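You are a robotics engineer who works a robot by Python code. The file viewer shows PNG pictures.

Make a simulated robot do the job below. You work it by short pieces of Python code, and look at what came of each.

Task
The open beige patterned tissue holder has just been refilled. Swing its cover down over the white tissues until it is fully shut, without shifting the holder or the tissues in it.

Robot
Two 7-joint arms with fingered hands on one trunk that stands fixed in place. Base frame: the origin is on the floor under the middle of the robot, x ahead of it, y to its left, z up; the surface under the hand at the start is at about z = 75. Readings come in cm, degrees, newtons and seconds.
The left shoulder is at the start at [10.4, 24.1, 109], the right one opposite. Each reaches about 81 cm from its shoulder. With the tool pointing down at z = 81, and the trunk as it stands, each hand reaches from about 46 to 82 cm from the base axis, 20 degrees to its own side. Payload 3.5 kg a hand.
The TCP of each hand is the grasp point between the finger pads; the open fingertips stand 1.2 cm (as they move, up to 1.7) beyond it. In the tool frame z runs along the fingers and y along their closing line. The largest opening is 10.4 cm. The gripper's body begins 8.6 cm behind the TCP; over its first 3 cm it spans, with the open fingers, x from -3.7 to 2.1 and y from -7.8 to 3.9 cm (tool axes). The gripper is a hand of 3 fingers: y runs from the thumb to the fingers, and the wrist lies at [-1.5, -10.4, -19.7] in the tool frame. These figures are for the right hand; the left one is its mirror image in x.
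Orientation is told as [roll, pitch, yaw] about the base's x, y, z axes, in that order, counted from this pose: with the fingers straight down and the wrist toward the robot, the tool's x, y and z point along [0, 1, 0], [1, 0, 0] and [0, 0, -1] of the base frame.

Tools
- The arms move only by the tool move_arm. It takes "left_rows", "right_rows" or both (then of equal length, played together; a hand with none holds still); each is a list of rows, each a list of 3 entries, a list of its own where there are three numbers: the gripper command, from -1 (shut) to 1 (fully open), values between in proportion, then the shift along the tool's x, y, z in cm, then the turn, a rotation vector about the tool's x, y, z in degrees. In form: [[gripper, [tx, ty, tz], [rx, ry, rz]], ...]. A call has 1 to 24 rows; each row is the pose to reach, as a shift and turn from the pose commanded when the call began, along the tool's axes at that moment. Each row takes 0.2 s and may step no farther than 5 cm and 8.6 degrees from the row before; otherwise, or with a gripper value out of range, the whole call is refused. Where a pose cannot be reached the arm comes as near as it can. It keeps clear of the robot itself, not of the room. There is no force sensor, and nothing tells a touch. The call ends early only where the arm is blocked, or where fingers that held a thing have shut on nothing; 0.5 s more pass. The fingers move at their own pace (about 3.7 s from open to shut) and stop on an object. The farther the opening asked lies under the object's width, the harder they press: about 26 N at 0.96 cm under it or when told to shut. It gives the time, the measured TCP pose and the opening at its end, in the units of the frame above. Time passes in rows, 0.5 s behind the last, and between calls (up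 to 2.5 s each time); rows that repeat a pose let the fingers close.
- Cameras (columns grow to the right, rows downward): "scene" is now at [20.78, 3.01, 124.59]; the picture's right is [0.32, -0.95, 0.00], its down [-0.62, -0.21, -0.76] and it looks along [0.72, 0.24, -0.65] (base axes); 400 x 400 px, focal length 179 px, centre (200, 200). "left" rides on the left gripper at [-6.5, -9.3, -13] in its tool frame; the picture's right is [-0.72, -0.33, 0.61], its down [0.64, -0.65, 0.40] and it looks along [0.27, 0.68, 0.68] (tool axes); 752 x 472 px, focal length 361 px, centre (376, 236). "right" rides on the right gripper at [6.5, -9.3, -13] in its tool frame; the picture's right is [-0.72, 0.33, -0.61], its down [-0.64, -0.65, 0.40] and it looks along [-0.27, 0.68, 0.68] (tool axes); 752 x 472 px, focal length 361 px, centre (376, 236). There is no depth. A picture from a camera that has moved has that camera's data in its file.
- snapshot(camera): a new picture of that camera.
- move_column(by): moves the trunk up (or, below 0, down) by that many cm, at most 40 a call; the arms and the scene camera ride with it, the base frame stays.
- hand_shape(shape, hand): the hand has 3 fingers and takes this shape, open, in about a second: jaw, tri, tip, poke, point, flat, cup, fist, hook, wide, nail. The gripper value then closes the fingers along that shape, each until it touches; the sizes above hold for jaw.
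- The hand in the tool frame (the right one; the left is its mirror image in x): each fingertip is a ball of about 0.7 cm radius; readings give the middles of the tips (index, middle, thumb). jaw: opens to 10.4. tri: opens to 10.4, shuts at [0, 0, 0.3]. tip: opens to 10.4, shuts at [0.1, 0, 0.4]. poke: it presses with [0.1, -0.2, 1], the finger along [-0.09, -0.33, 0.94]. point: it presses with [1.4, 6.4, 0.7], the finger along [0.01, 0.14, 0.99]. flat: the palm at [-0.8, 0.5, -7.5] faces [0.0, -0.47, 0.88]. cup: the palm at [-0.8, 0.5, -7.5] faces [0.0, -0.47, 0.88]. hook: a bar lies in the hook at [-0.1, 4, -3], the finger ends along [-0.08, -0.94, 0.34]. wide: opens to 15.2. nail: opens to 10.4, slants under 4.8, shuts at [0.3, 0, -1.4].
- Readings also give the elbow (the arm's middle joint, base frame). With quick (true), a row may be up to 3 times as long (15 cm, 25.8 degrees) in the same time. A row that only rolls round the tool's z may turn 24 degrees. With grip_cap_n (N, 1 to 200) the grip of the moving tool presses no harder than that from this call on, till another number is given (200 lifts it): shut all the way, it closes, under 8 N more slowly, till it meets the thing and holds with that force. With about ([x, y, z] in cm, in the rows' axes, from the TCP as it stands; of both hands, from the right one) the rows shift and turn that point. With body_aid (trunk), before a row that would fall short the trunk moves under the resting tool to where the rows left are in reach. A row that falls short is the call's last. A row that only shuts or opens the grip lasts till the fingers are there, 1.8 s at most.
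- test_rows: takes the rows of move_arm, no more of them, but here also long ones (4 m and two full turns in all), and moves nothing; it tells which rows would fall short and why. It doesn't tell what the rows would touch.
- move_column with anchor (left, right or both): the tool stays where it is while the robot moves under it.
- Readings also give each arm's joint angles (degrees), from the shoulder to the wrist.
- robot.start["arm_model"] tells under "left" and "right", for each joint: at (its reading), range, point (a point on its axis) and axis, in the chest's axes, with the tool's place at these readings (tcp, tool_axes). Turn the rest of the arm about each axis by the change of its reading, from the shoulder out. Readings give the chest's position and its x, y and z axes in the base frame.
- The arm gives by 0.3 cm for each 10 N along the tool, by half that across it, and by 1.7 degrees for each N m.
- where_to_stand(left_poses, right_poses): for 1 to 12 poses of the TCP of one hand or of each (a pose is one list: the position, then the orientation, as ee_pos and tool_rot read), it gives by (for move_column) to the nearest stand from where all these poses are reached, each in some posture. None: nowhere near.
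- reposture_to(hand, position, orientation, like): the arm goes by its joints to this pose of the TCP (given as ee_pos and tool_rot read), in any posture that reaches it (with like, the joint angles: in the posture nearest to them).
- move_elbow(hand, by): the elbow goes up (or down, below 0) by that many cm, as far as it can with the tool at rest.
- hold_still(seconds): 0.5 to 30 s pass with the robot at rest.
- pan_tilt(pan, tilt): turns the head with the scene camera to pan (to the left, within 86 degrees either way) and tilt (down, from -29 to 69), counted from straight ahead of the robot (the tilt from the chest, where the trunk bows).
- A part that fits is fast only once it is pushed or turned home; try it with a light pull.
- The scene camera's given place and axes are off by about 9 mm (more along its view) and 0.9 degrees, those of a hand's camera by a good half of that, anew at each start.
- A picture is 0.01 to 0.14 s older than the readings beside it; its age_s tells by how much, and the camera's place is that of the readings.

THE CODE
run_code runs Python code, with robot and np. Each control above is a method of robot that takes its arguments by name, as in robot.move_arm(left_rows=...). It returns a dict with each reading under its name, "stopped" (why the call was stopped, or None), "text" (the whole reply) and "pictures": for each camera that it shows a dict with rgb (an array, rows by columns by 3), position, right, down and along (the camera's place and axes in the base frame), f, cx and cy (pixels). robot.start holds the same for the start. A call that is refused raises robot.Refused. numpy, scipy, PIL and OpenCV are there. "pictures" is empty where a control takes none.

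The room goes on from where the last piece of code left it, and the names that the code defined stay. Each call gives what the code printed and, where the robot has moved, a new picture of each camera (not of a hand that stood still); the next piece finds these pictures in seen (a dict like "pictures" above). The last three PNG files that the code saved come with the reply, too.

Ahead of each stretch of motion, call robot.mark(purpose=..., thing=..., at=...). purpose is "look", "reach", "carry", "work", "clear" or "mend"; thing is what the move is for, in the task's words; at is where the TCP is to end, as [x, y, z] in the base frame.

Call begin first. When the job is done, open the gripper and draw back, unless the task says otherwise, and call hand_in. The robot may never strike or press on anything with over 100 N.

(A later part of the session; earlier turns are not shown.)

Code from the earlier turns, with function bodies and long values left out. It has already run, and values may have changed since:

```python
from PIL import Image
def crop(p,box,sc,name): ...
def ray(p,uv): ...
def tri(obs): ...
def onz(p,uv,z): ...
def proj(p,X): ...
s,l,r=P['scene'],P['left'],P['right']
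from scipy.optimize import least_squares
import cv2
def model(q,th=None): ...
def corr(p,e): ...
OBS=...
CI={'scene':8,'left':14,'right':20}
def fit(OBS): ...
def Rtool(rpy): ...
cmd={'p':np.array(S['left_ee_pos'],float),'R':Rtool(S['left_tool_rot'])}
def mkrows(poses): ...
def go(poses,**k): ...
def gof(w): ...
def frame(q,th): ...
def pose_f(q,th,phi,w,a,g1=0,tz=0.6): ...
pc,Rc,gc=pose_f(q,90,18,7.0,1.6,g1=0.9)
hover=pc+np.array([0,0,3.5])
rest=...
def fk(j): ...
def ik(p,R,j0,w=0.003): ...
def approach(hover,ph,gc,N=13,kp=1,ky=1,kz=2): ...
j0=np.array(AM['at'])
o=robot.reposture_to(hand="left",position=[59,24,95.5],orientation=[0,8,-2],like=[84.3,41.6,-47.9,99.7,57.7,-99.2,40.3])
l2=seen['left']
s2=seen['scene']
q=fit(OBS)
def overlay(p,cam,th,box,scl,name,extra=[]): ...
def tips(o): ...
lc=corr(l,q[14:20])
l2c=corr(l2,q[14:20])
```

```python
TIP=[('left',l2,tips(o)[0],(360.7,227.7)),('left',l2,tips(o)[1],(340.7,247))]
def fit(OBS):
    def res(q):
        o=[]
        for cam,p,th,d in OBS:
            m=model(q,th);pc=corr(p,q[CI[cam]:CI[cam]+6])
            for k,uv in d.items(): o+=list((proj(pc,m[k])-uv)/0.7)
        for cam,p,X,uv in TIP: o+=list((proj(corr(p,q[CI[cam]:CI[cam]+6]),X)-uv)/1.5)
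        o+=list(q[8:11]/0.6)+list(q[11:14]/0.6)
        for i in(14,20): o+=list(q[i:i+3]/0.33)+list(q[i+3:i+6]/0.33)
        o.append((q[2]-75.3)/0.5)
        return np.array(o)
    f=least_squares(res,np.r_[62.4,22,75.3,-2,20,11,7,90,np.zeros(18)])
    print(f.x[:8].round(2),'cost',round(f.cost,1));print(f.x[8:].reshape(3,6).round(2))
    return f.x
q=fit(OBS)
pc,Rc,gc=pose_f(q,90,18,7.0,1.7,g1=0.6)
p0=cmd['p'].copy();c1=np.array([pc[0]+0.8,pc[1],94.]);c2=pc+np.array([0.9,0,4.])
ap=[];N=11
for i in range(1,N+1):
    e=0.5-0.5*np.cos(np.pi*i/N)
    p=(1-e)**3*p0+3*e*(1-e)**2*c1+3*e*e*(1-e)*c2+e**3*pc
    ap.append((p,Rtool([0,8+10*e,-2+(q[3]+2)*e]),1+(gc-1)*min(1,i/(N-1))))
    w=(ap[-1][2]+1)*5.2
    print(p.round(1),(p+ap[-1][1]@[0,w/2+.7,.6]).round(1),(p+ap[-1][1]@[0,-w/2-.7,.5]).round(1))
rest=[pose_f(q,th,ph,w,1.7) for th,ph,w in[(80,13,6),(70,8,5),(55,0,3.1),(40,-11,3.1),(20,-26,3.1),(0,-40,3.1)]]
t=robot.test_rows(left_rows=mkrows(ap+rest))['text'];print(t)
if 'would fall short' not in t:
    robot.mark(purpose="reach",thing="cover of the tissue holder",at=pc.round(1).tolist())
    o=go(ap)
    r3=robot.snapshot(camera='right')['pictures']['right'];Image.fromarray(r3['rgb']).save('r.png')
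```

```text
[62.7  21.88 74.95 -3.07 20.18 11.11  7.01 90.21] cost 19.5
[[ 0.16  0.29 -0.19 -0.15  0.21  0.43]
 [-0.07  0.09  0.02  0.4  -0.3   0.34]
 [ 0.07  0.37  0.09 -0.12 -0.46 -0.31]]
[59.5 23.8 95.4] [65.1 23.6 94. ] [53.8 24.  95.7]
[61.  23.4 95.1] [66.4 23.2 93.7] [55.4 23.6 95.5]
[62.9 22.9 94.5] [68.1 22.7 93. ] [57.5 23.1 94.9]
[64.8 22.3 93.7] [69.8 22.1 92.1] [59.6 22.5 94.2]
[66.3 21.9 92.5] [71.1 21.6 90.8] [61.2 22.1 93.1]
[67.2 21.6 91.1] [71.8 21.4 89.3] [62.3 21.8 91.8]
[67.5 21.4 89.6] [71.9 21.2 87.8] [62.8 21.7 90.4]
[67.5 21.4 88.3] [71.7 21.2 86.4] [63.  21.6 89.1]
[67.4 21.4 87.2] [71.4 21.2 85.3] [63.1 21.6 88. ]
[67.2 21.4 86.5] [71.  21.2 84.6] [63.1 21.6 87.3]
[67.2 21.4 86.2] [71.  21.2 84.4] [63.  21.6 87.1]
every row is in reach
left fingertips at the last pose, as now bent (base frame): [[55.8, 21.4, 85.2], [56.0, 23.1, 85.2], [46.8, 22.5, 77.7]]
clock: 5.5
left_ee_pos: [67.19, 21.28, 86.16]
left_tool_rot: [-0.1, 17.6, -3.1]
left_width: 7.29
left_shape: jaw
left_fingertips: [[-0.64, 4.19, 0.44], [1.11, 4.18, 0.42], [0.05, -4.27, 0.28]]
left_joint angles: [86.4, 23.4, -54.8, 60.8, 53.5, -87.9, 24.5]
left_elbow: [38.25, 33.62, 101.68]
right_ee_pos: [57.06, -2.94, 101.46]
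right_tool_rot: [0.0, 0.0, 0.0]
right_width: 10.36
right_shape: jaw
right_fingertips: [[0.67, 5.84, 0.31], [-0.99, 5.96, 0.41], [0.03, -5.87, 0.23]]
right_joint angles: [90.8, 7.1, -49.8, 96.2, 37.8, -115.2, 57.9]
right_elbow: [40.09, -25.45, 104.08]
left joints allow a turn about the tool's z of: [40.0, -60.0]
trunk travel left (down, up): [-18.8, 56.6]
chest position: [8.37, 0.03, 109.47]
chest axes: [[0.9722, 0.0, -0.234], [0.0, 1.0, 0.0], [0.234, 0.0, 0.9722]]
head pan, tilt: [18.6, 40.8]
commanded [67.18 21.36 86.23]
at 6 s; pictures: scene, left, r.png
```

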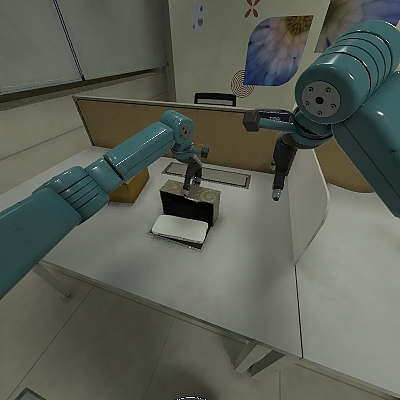

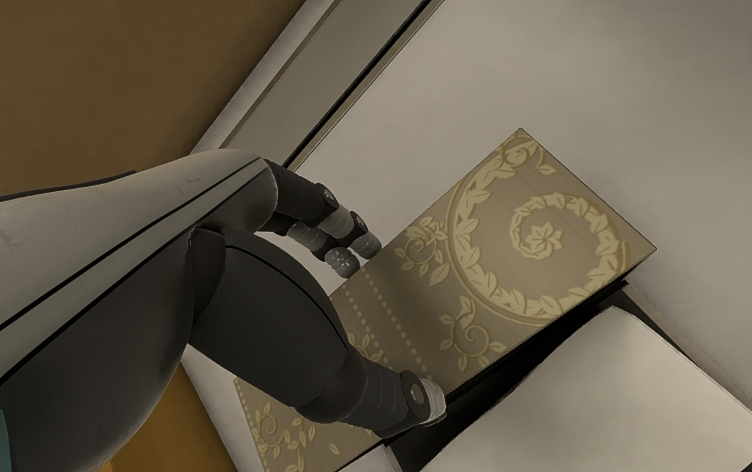

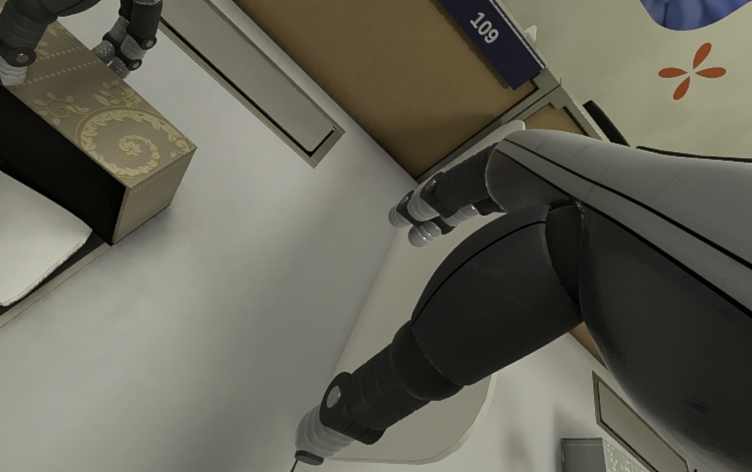

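```python
l3=seen['left']
OBS.append(('left',l3,None,{'TBR':(520.5,127),'TFR':(657,248),'TBL':(233,379)}))
q=fit(OBS)
def sched(th):
    phi=np.interp(th,[0,55,90],[-40,0,18]);w=np.interp(th,[55,68,80,90],[3.1,4.2,5.6,7.0]);a=np.interp(th,[55,90],[1.45,1.65])
    return phi,w,a
def rel(X,th):
    C,u,v,ey=frame(q,th);return np.round([(X-C)@u,(X-C)@v],2)
ps=[]
for th in(90,88.5,86,83,80,77,74,72):
    ph,w,a=sched(th);ps.append(pose_f(q,th,ph,w,a,tz=0.43));p,R,g=ps[-1]
    print(th,p.round(1),'thumb',rel(p+R@[0,-w/2-.75,.28],th))
robot.mark(purpose="work",thing="cover of the tissue holder",at=ps[-1][0].round(1).tolist())
o=go(ps)
r4=robot.snapshot(camera='right')['pictures']['right'];overlay(r4,'right',72,(0,0,260,340),3,'r.png',tips(o))
```

```text
[62.67 21.87 75.05 -3.06 20.18 11.13  6.94 89.99] cost 22.6
[[ 0.17  0.28 -0.23 -0.12  0.19  0.4 ]
 [-0.04  0.07 -0.07  0.38 -0.36  0.28]
 [ 0.    0.33  0.12 -0.11 -0.45 -0.37]]
90 [66.4 21.4 86.2] thumb [ 1.1  -7.29]
88.5 [66.3 21.4 86.4] thumb [ 1.15 -7.06]
86 [66.  21.4 86.6] thumb [ 1.21 -6.67]
83 [65.6 21.4 86.8] thumb [ 1.26 -6.2 ]
80 [65.2 21.5 87. ] thumb [ 1.28 -5.74]
77 [64.8 21.5 87.2] thumb [ 1.32 -5.34]
74 [64.3 21.5 87.3] thumb [ 1.34 -4.95]
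72 [64.  21.5 87.4] thumb [ 1.34 -4.69]
clock: 7.6
left_ee_pos: [64.04, 21.64, 87.37]
left_tool_rot: [0.1, 8.6, -3.0]
left_width: 4.74
left_shape: jaw
left_fingertips: [[-0.61, 3.08, 0.42], [1.06, 3.09, 0.37], [-0.09, -3.03, 0.32]]
left_joint angles: [80.4, 34.3, -54.2, 85.8, 50.8, -86.9, 36.1]
left_elbow: [35.08, 38.99, 100.34]
right_ee_pos: [57.06, -2.95, 101.46]
right_tool_rot: [0.0, 0.0, 0.0]
right_width: 10.36
right_shape: jaw
right_fingertips: [[0.67, 5.84, 0.31], [-0.99, 5.96, 0.41], [0.03, -5.87, 0.23]]
right_joint angles: [90.8, 7.1, -49.8, 96.2, 37.8, -115.2, 57.9]
right_elbow: [40.09, -25.45, 104.08]
left joints allow a turn about the tool's z of: [80.0, -100.0]
trunk travel left (down, up): [-18.8, 56.6]
chest position: [8.37, 0.03, 109.46]
chest axes: [[0.9722, 0.0, -0.234], [0.0, 1.0, 0.0], [0.234, 0.0, 0.9722]]
head pan, tilt: [18.6, 40.8]
commanded [64.03 21.52 87.41]
at 8 s; pictures: scene, left, r.png
```

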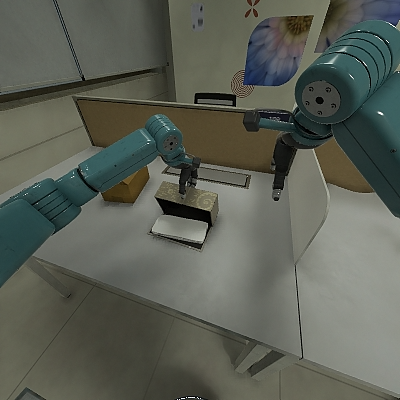

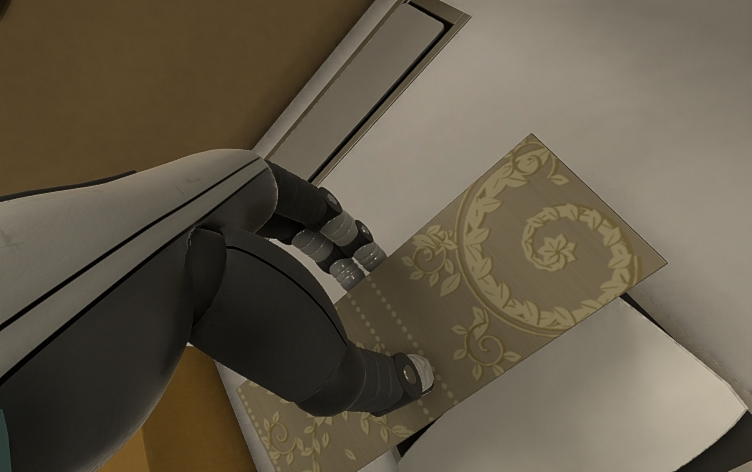

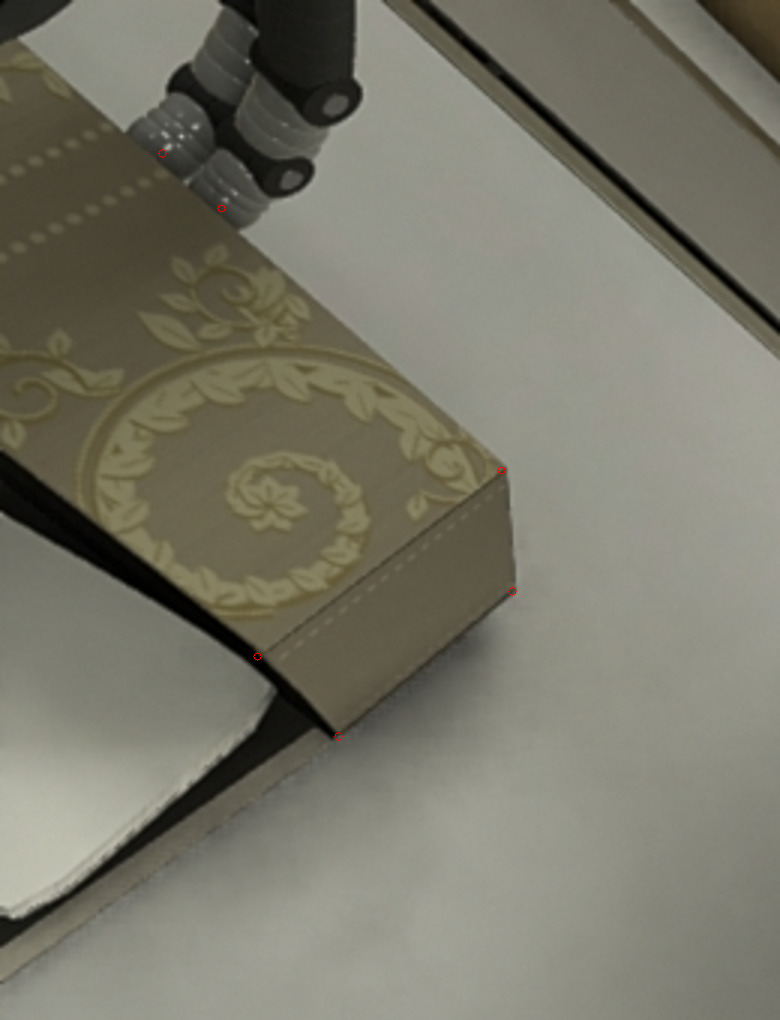

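```python
def sched(th):
    phi=np.interp(th,[38,55,72],[-19,-2,8.7]);w=np.interp(th,[57,72],[3.1,4.67]);a=np.interp(th,[55,72],[1.5,1.55])
    return phi,w,a
ps=[]
for th in(70,67,63.5,60,56.5,53,49.5,46,42.5,39.5,38):
    ph,w,a=sched(th);ps.append(pose_f(q,th,ph,w,a,tz=0.4));p,R,g=ps[-1]
    print(th,p.round(1),'thumb',rel(p+R@[0,-w/2-.72,.3],th))
robot.mark(purpose="work",thing="cover of the tissue holder",at=ps[-1][0].round(1).tolist())
o=go(ps)
r5=robot.snapshot(camera='right')['pictures']['right'];overlay(r5,'right',38,(0,0,260,340),3,'r.png',tips(o))
```

```text
70 [63.7 21.5 87.4] thumb [ 1.25 -4.47]
67 [63.2 21.6 87.5] thumb [ 1.21 -4.14]
63.5 [62.6 21.6 87.6] thumb [ 1.15 -3.76]
60 [62.1 21.6 87.6] thumb [ 1.07 -3.39]
56.5 [61.5 21.7 87.7] thumb [ 1.   -3.06]
53 [60.7 21.7 87.6] thumb [ 1.05 -3.04]
49.5 [59.9 21.7 87.4] thumb [ 1.05 -3.04]
46 [59.2 21.8 87.2] thumb [ 1.05 -3.04]
42.5 [58.5 21.8 87. ] thumb [ 1.05 -3.04]
39.5 [57.8 21.9 86.8] thumb [ 1.05 -3.04]
38 [57.5 21.9 86.6] thumb [ 1.05 -3.04]
clock: 10.3
left_ee_pos: [57.69, 21.94, 86.73]
left_tool_rot: [0.0, -19.1, -2.9]
left_width: 3.24
left_shape: jaw
left_fingertips: [[-0.66, 2.2, 0.46], [1.12, 2.23, 0.37], [0.03, -2.63, 0.3]]
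left_joint angles: [58.8, 53.1, -51.9, 125.5, 21.7, -73.1, 59.5]
left_elbow: [25.93, 46.61, 96.23]
right_ee_pos: [57.06, -2.96, 101.45]
right_tool_rot: [0.0, 0.0, 0.0]
right_width: 10.36
right_shape: jaw
right_fingertips: [[0.67, 5.84, 0.31], [-0.99, 5.96, 0.41], [0.03, -5.87, 0.23]]
right_joint angles: [90.8, 7.1, -49.8, 96.2, 37.8, -115.2, 57.9]
right_elbow: [40.09, -25.45, 104.08]
left joints allow a turn about the tool's z of: [230.0, -50.0]
trunk travel left (down, up): [-18.8, 56.6]
chest position: [8.38, 0.02, 109.46]
chest axes: [[0.9722, 0.0, -0.2341], [0.0, 1.0, 0.0001], [0.2341, -0.0001, 0.9722]]
head pan, tilt: [18.6, 40.8]
commanded [57.53 21.87 86.65]
at 10 s; pictures: scene, left, r.png
```

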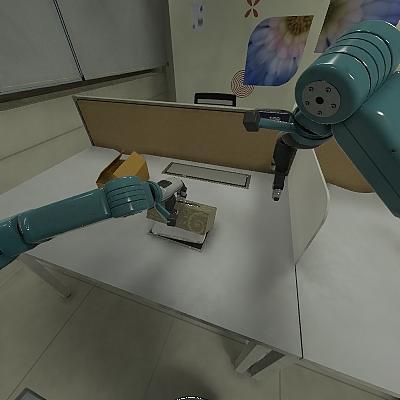

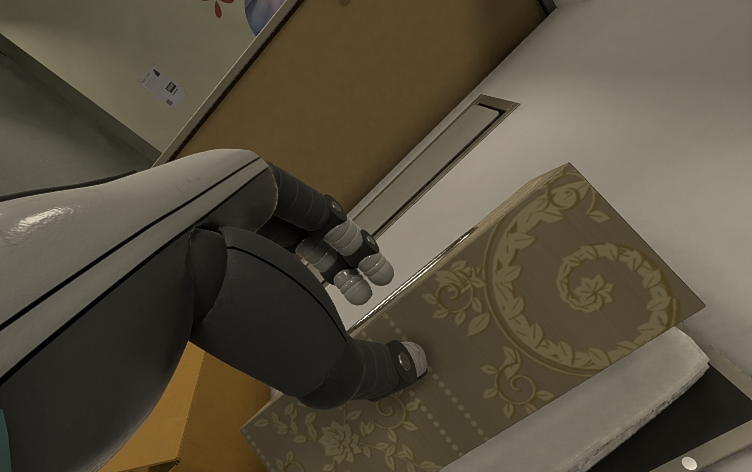

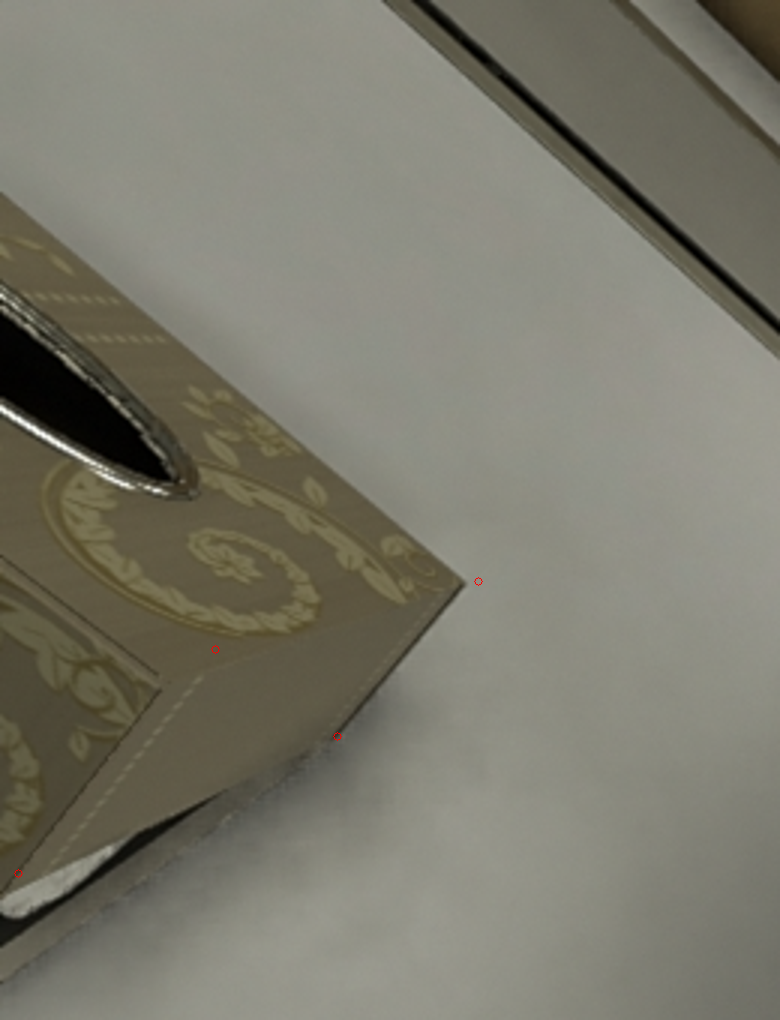

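```python
l5=seen['left']
def angle(obs):
    def res(x):
        m=model(q,x[0]);return np.concatenate([proj(corr(p,q[CI[c]:CI[c]+6]),m[k])-uv for c,p,k,uv in obs])
    f=least_squares(res,[20.]);print(f.x.round(2),f.fun.round(1));return f.x[0]
th1=angle([('left',l5,'TBR',(569,163)),('left',l5,'TFR',(706,307)),('left',l5,'TBL',(239,429))])
angle([('right',r5,'TBR',(163/3,683/3)),('right',r5,'BBR',(465/3,583/3))])
for t in tips(o):print(t.round(2),rel(t,th1))
overlay(l5,'left',th1,(220,130,752,472),2,'l.png',tips(o))
```

```text
[32.44] [ 0.5  0.5 -0.1 -1.   4.6 -0.6]
[33.11] [1.1 1.7 1.1 0.7]
[59.88 21.17 87.02] [-2.39  1.68]
[59.97 22.95 87.11] [-2.33  1.76]
[55.31 22.09 85.59] [ 0.74 -2.01]
at 10 s; pictures: l.png
```

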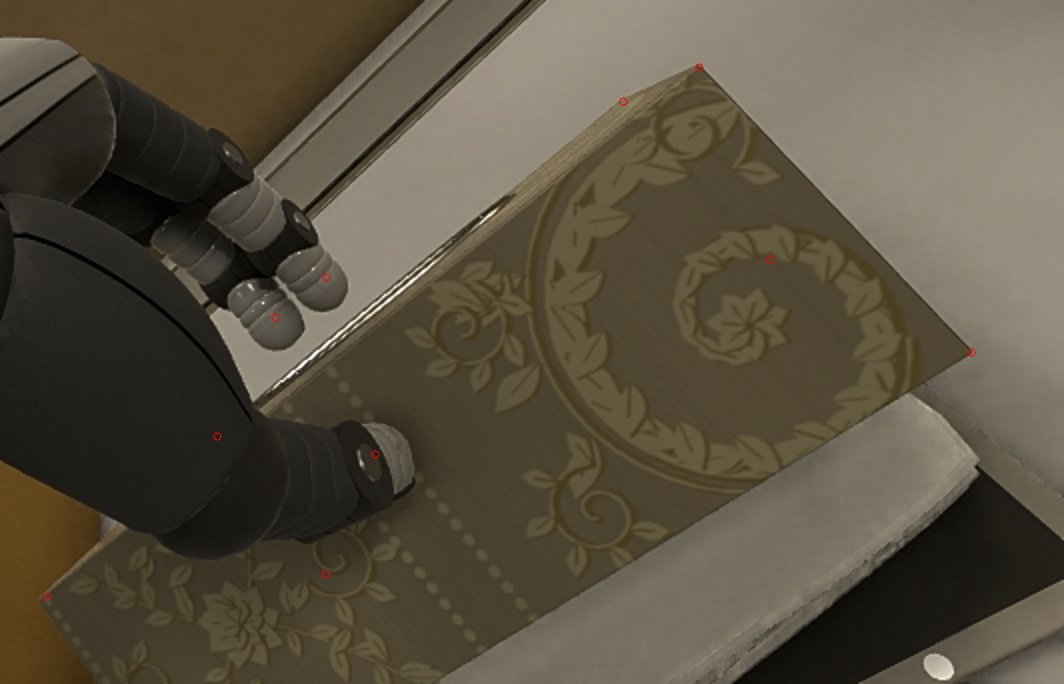

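```python
tt=np.array(o['left_fingertips'][2]);T0=cmd['p']+cmd['R']@tt
C,u,v,ey=frame(q,th1);u0,v0,y0=(T0-C)@u,(T0-C)@v,(T0-C)@ey;print(u0,v0,y0)
ps=[]
for th in(31,28,24.5,21,17.5,14,10.5,7.5,5,3,1.3,0,-1.2,-2.2):
    e=(th1-th)/th1
    C,u,v,ey=frame(q,th);R=Rtool([0,-19-25*e,q[3]])
    T=C+u0*u+(v0+0.25*e)*v+y0*ey
    ps.append((T-R@tt,R,gof(3.1)))
p,R,g=ps[-1];print(p,rel(p+R@tt,0),rel(p+R@o['left_fingertips'][0],0),'wrist',p+R@[1.5,-10.4,-19.7])
t=robot.test_rows(left_rows=mkrows(ps))['text'];print(t)
if 'would fall short' not in t:
    robot.mark(purpose="work",thing="cover of the tissue holder",at=p.round(1).tolist())
    o=go(ps)
    r6=robot.snapshot(camera='right')['pictures']['right'];overlay(r6,'right',0,(0,60,260,360),3,'r.png')
```

```text
0.8347541306943086 -2.1578910871539714 -0.24999999999999853
[52.1489243  22.15699441 81.73370304] [ 1.02 -2.35] [-2.47  0.99] wrist [30.89753331 24.7969362  88.05106704]
every row is in reach
left fingertips at the last pose, as now bent (base frame): [[53.9, 21.5, 83.0], [54.0, 23.2, 83.0], [50.6, 22.2, 79.7]]
clock: 13.7
left_ee_pos: [52.1, 22.1, 81.76]
left_tool_rot: [0.0, -45.7, -2.9]
left_width: 3.14
left_shape: jaw
left_fingertips: [[-0.66, 2.2, 0.46], [1.06, 2.29, 0.41], [0.05, -2.31, 0.33]]
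left_joint angles: [28.5, 58.3, -56.0, 131.2, -41.4, -59.7, 90.4]
left_elbow: [16.49, 48.6, 92.29]
right_ee_pos: [57.06, -2.95, 101.46]
right_tool_rot: [0.0, 0.0, 0.0]
right_width: 10.36
right_shape: jaw
right_fingertips: [[0.67, 5.84, 0.31], [-0.99, 5.96, 0.41], [0.03, -5.87, 0.23]]
right_joint angles: [90.9, 7.1, -49.7, 96.2, 37.8, -115.2, 57.9]
right_elbow: [40.61, -25.83, 104.2]
left joints allow a turn about the tool's z of: [90.0, -120.0]
trunk travel left (down, up): [-18.8, 56.6]
chest position: [8.4, 0.03, 109.41]
chest axes: [[0.9721, 0.0, -0.2346], [0.0, 1.0, 0.0], [0.2346, 0.0, 0.9721]]
head pan, tilt: [18.6, 40.8]
commanded [52.15 22.16 81.73]
at 14 s; pictures: scene, left, r.png
```

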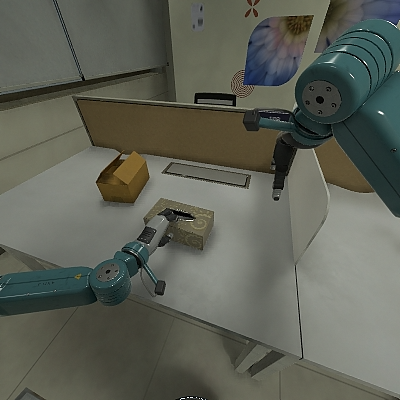

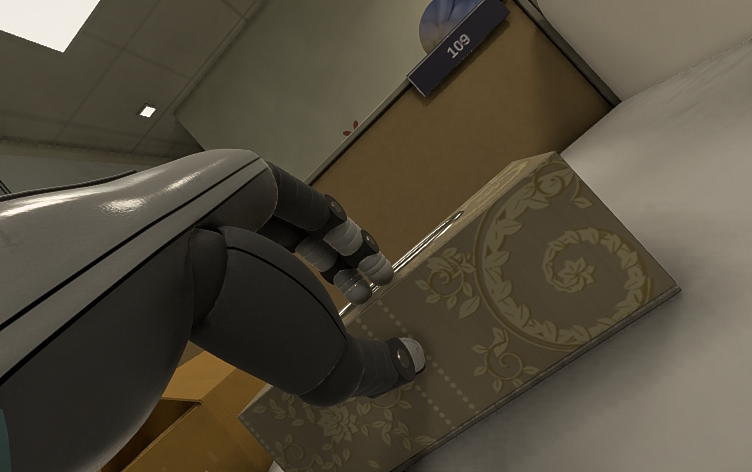

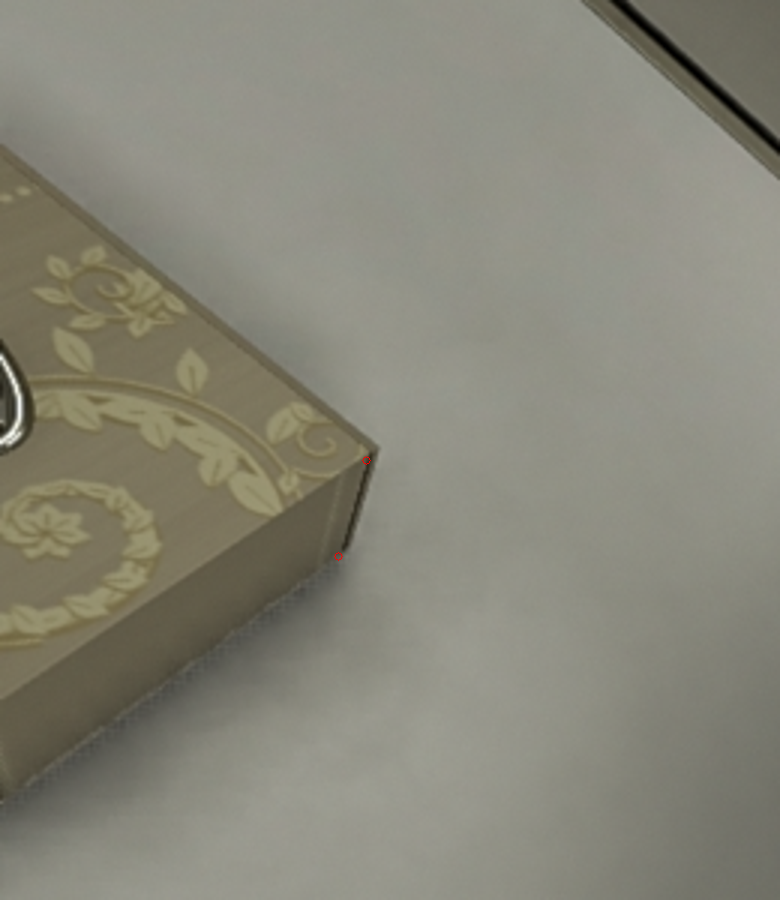

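```python
l6=seen['left']
im=Image.fromarray(np.clip(l6['rgb'].astype(float)*2,0,255).astype(np.uint8)).crop((540,240,720,400)).resize((1080,960),Image.BICUBIC);im.save('a.png')
overlay(l6,'left',0,(220,130,752,472),2,'l.png',tips(o))
angle([('left',l6,'TBR',(557,151)),('left',l6,'TFR',(678,285)),('left',l6,'TBL',(238,417))])
for t in tips(o):print(rel(t,0))
```

```text
[2.22] [-1.4 -2.3  5.2  0.3 -0.8 -1.3]
[-2.42  1.02]
[-2.45  1.12]
[ 0.82 -2.12]
at 14 s; pictures: a.png, l.png
```

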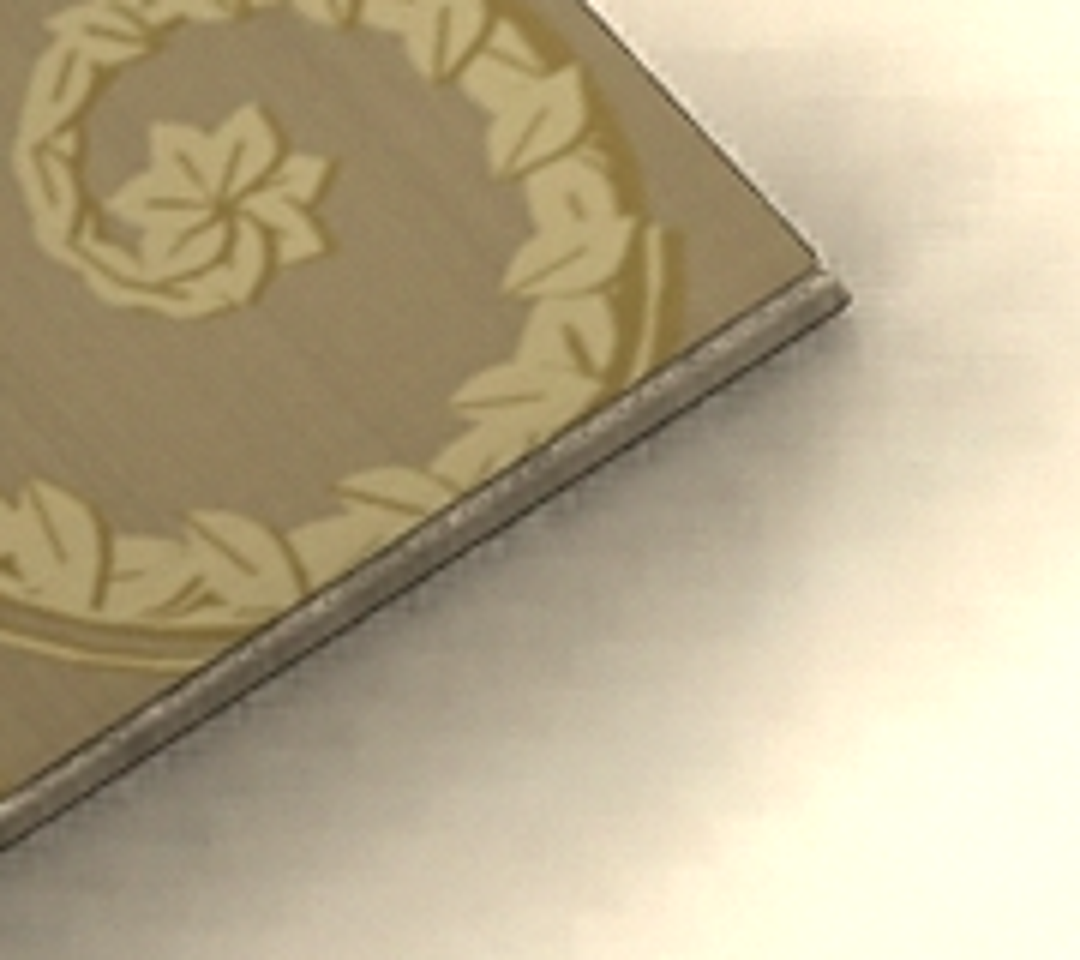

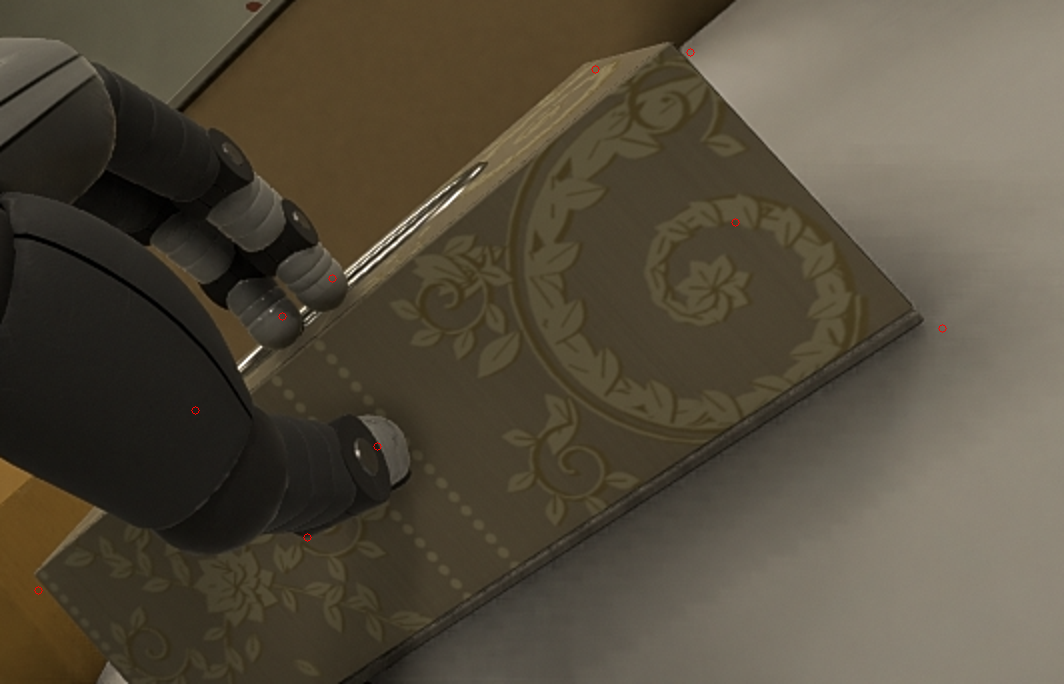

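```python
p0=cmd['p'].copy();pe=np.array([49.5,28,95.]);c1=p0+np.array([-2.0,0,3.5]);ps=[];N=11
for i in range(1,N+1):
    e=0.5-0.5*np.cos(np.pi*i/N)
    ps.append(((1-e)**2*p0+2*e*(1-e)*c1+e*e*pe,Rtool([0,-45.7+37*e,q[3]]),gof(3.1)+(1-gof(3.1))*i/N))
ps=[(p,R,min(1,g)) for p,R,g in ps]
t=robot.test_rows(left_rows=mkrows(ps))['text'];print(t)
if 'would fall short' not in t:
    robot.mark(purpose="clear",thing="cover of the tissue holder",at=pe.tolist())
    o=go(ps)
    r7=robot.snapshot(camera='right')['pictures']['right'];overlay(r7,'right',0,(0,60,260,360),3,'r.png')
    s7=robot.snapshot(camera='scene')['pictures']['scene']
    a=np.hstack([s['rgb'][175:265,135:235],s7['rgb'][175:265,135:235]]);Image.fromarray(a).resize((1400,630),Image.BICUBIC).save('s.png')
```

```text
every row is in reach
left fingertips at the last pose, as now bent (base frame): [[51.7, 27.3, 94.9], [51.9, 29.0, 95.0], [47.3, 28.1, 94.4]]
clock: 16.3
left_ee_pos: [49.48, 27.99, 94.96]
left_tool_rot: [-0.1, -9.1, -3.2]
left_width: 9.84
left_shape: jaw
left_fingertips: [[-0.63, 5.68, 0.29], [1.12, 5.79, 0.43], [-0.03, -5.93, 0.18]]
left_joint angles: [67.0, 70.9, -39.7, 136.6, 55.3, -82.0, 54.4]
left_elbow: [20.7, 52.08, 103.94]
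right_ee_pos: [57.06, -2.95, 101.46]
right_tool_rot: [0.0, 0.0, 0.0]
right_width: 10.36
right_shape: jaw
right_fingertips: [[0.67, 5.84, 0.31], [-0.99, 5.96, 0.41], [0.03, -5.87, 0.23]]
right_joint angles: [90.8, 7.1, -49.8, 96.2, 37.7, -115.2, 57.9]
right_elbow: [40.14, -25.31, 104.28]
left joints allow a turn about the tool's z of: [220.0, -110.0]
trunk travel left (down, up): [-18.8, 56.6]
chest position: [8.38, 0.03, 109.45]
chest axes: [[0.9722, 0.0, -0.2342], [0.0, 1.0, 0.0], [0.2342, 0.0, 0.9722]]
head pan, tilt: [18.6, 40.8]
commanded [49.5 28.  95. ]
at 16 s; pictures: scene, left, r.png, s.png
```

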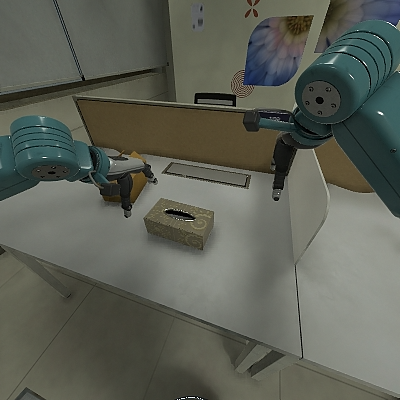

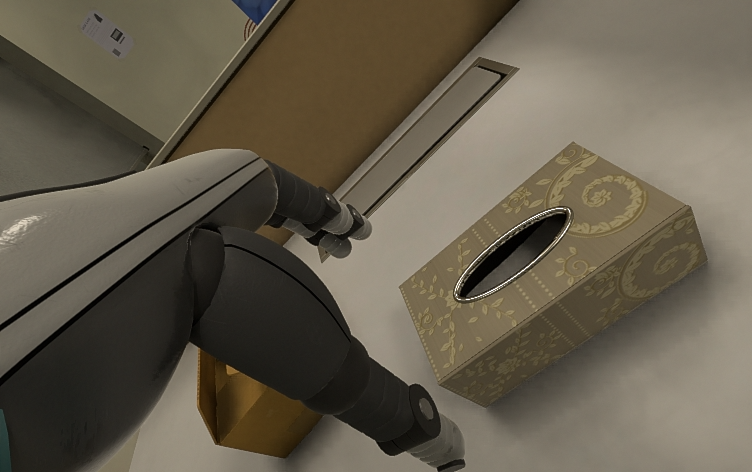

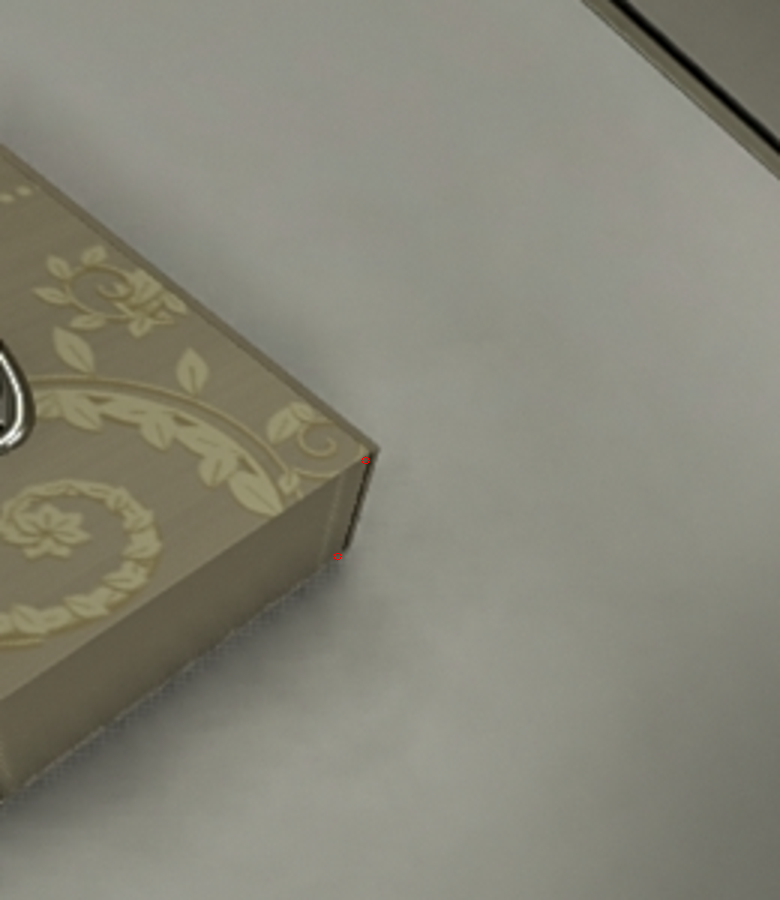

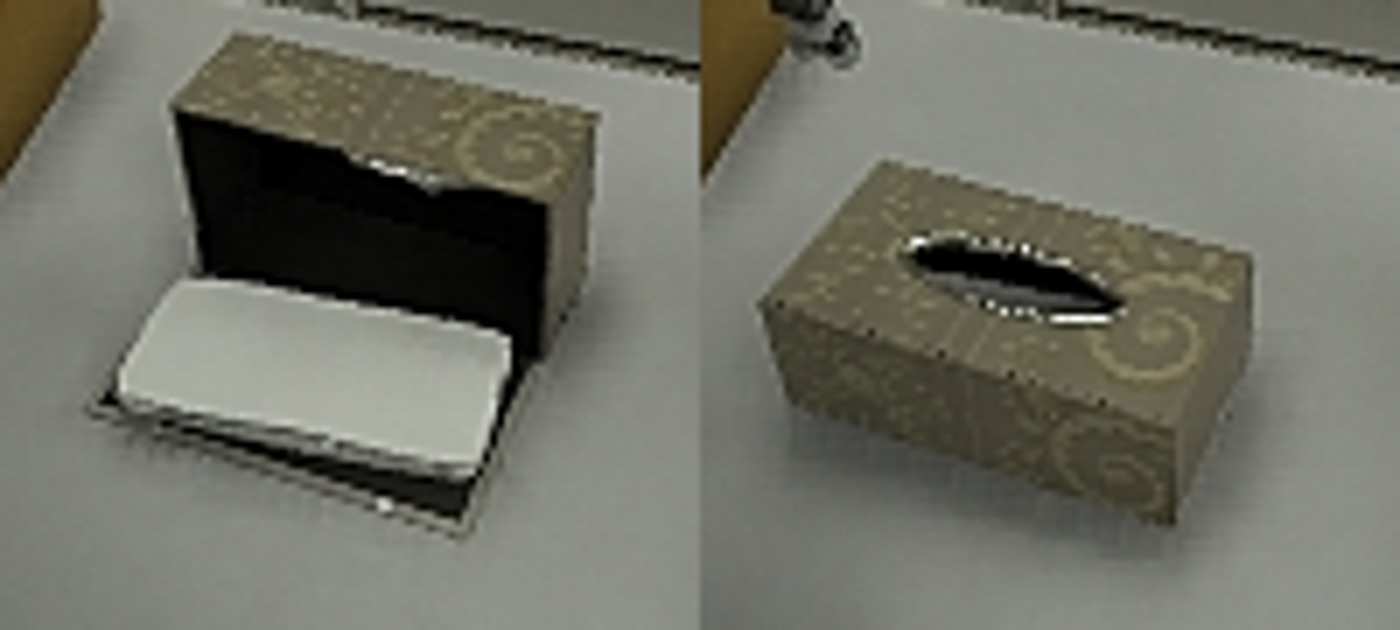

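```python
l7=seen['left'];c7=corr(l7,q[14:20]);m=model(q,0)
print(onz(c7,(708,262),q[2]).round(2),m['BFR'].round(2));print(onz(c7,(487,408),q[2]).round(2),m['BFL'].round(2))
l7b=dict(l7);l7b['rgb']=np.clip(l7['rgb'].astype(float)*1.7,0,255).astype(np.uint8)
overlay(l7b,'left',0,(390,130,730,420),4,'l.png')
```

```text
[51.33 12.48 75.05] [51.02 12.39 75.05]
[52.29 32.64 75.05] [52.1  32.54 75.05]
at 16 s; pictures: l.png
```

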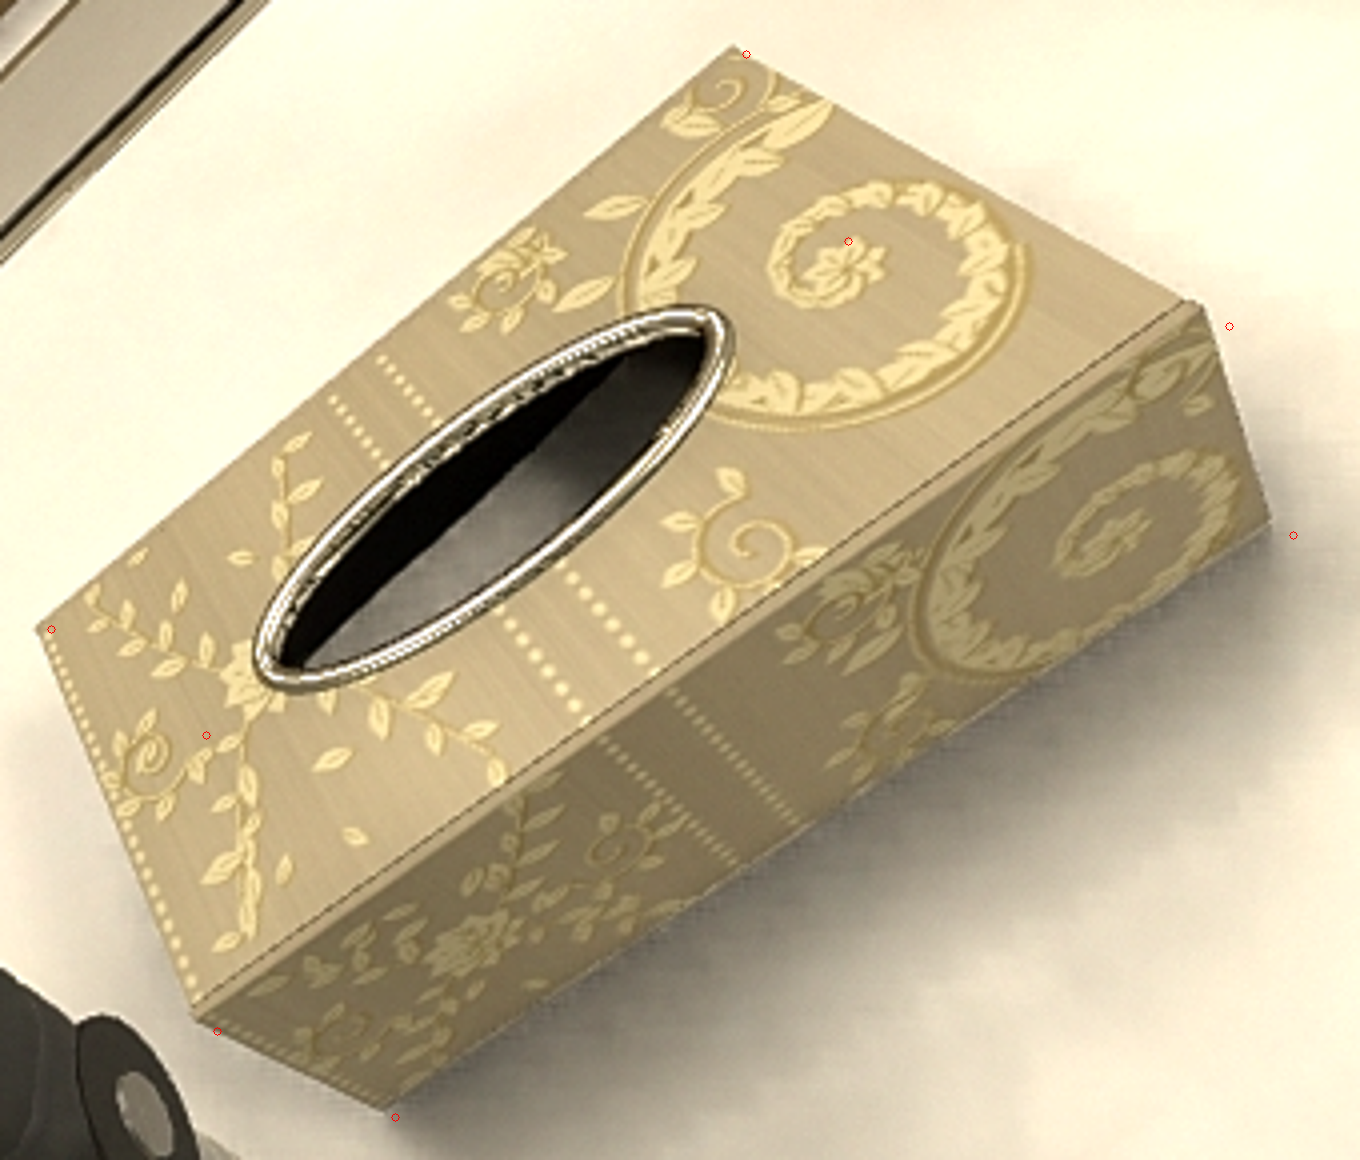

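Request:
hand_in()

```text
Handed in.
```

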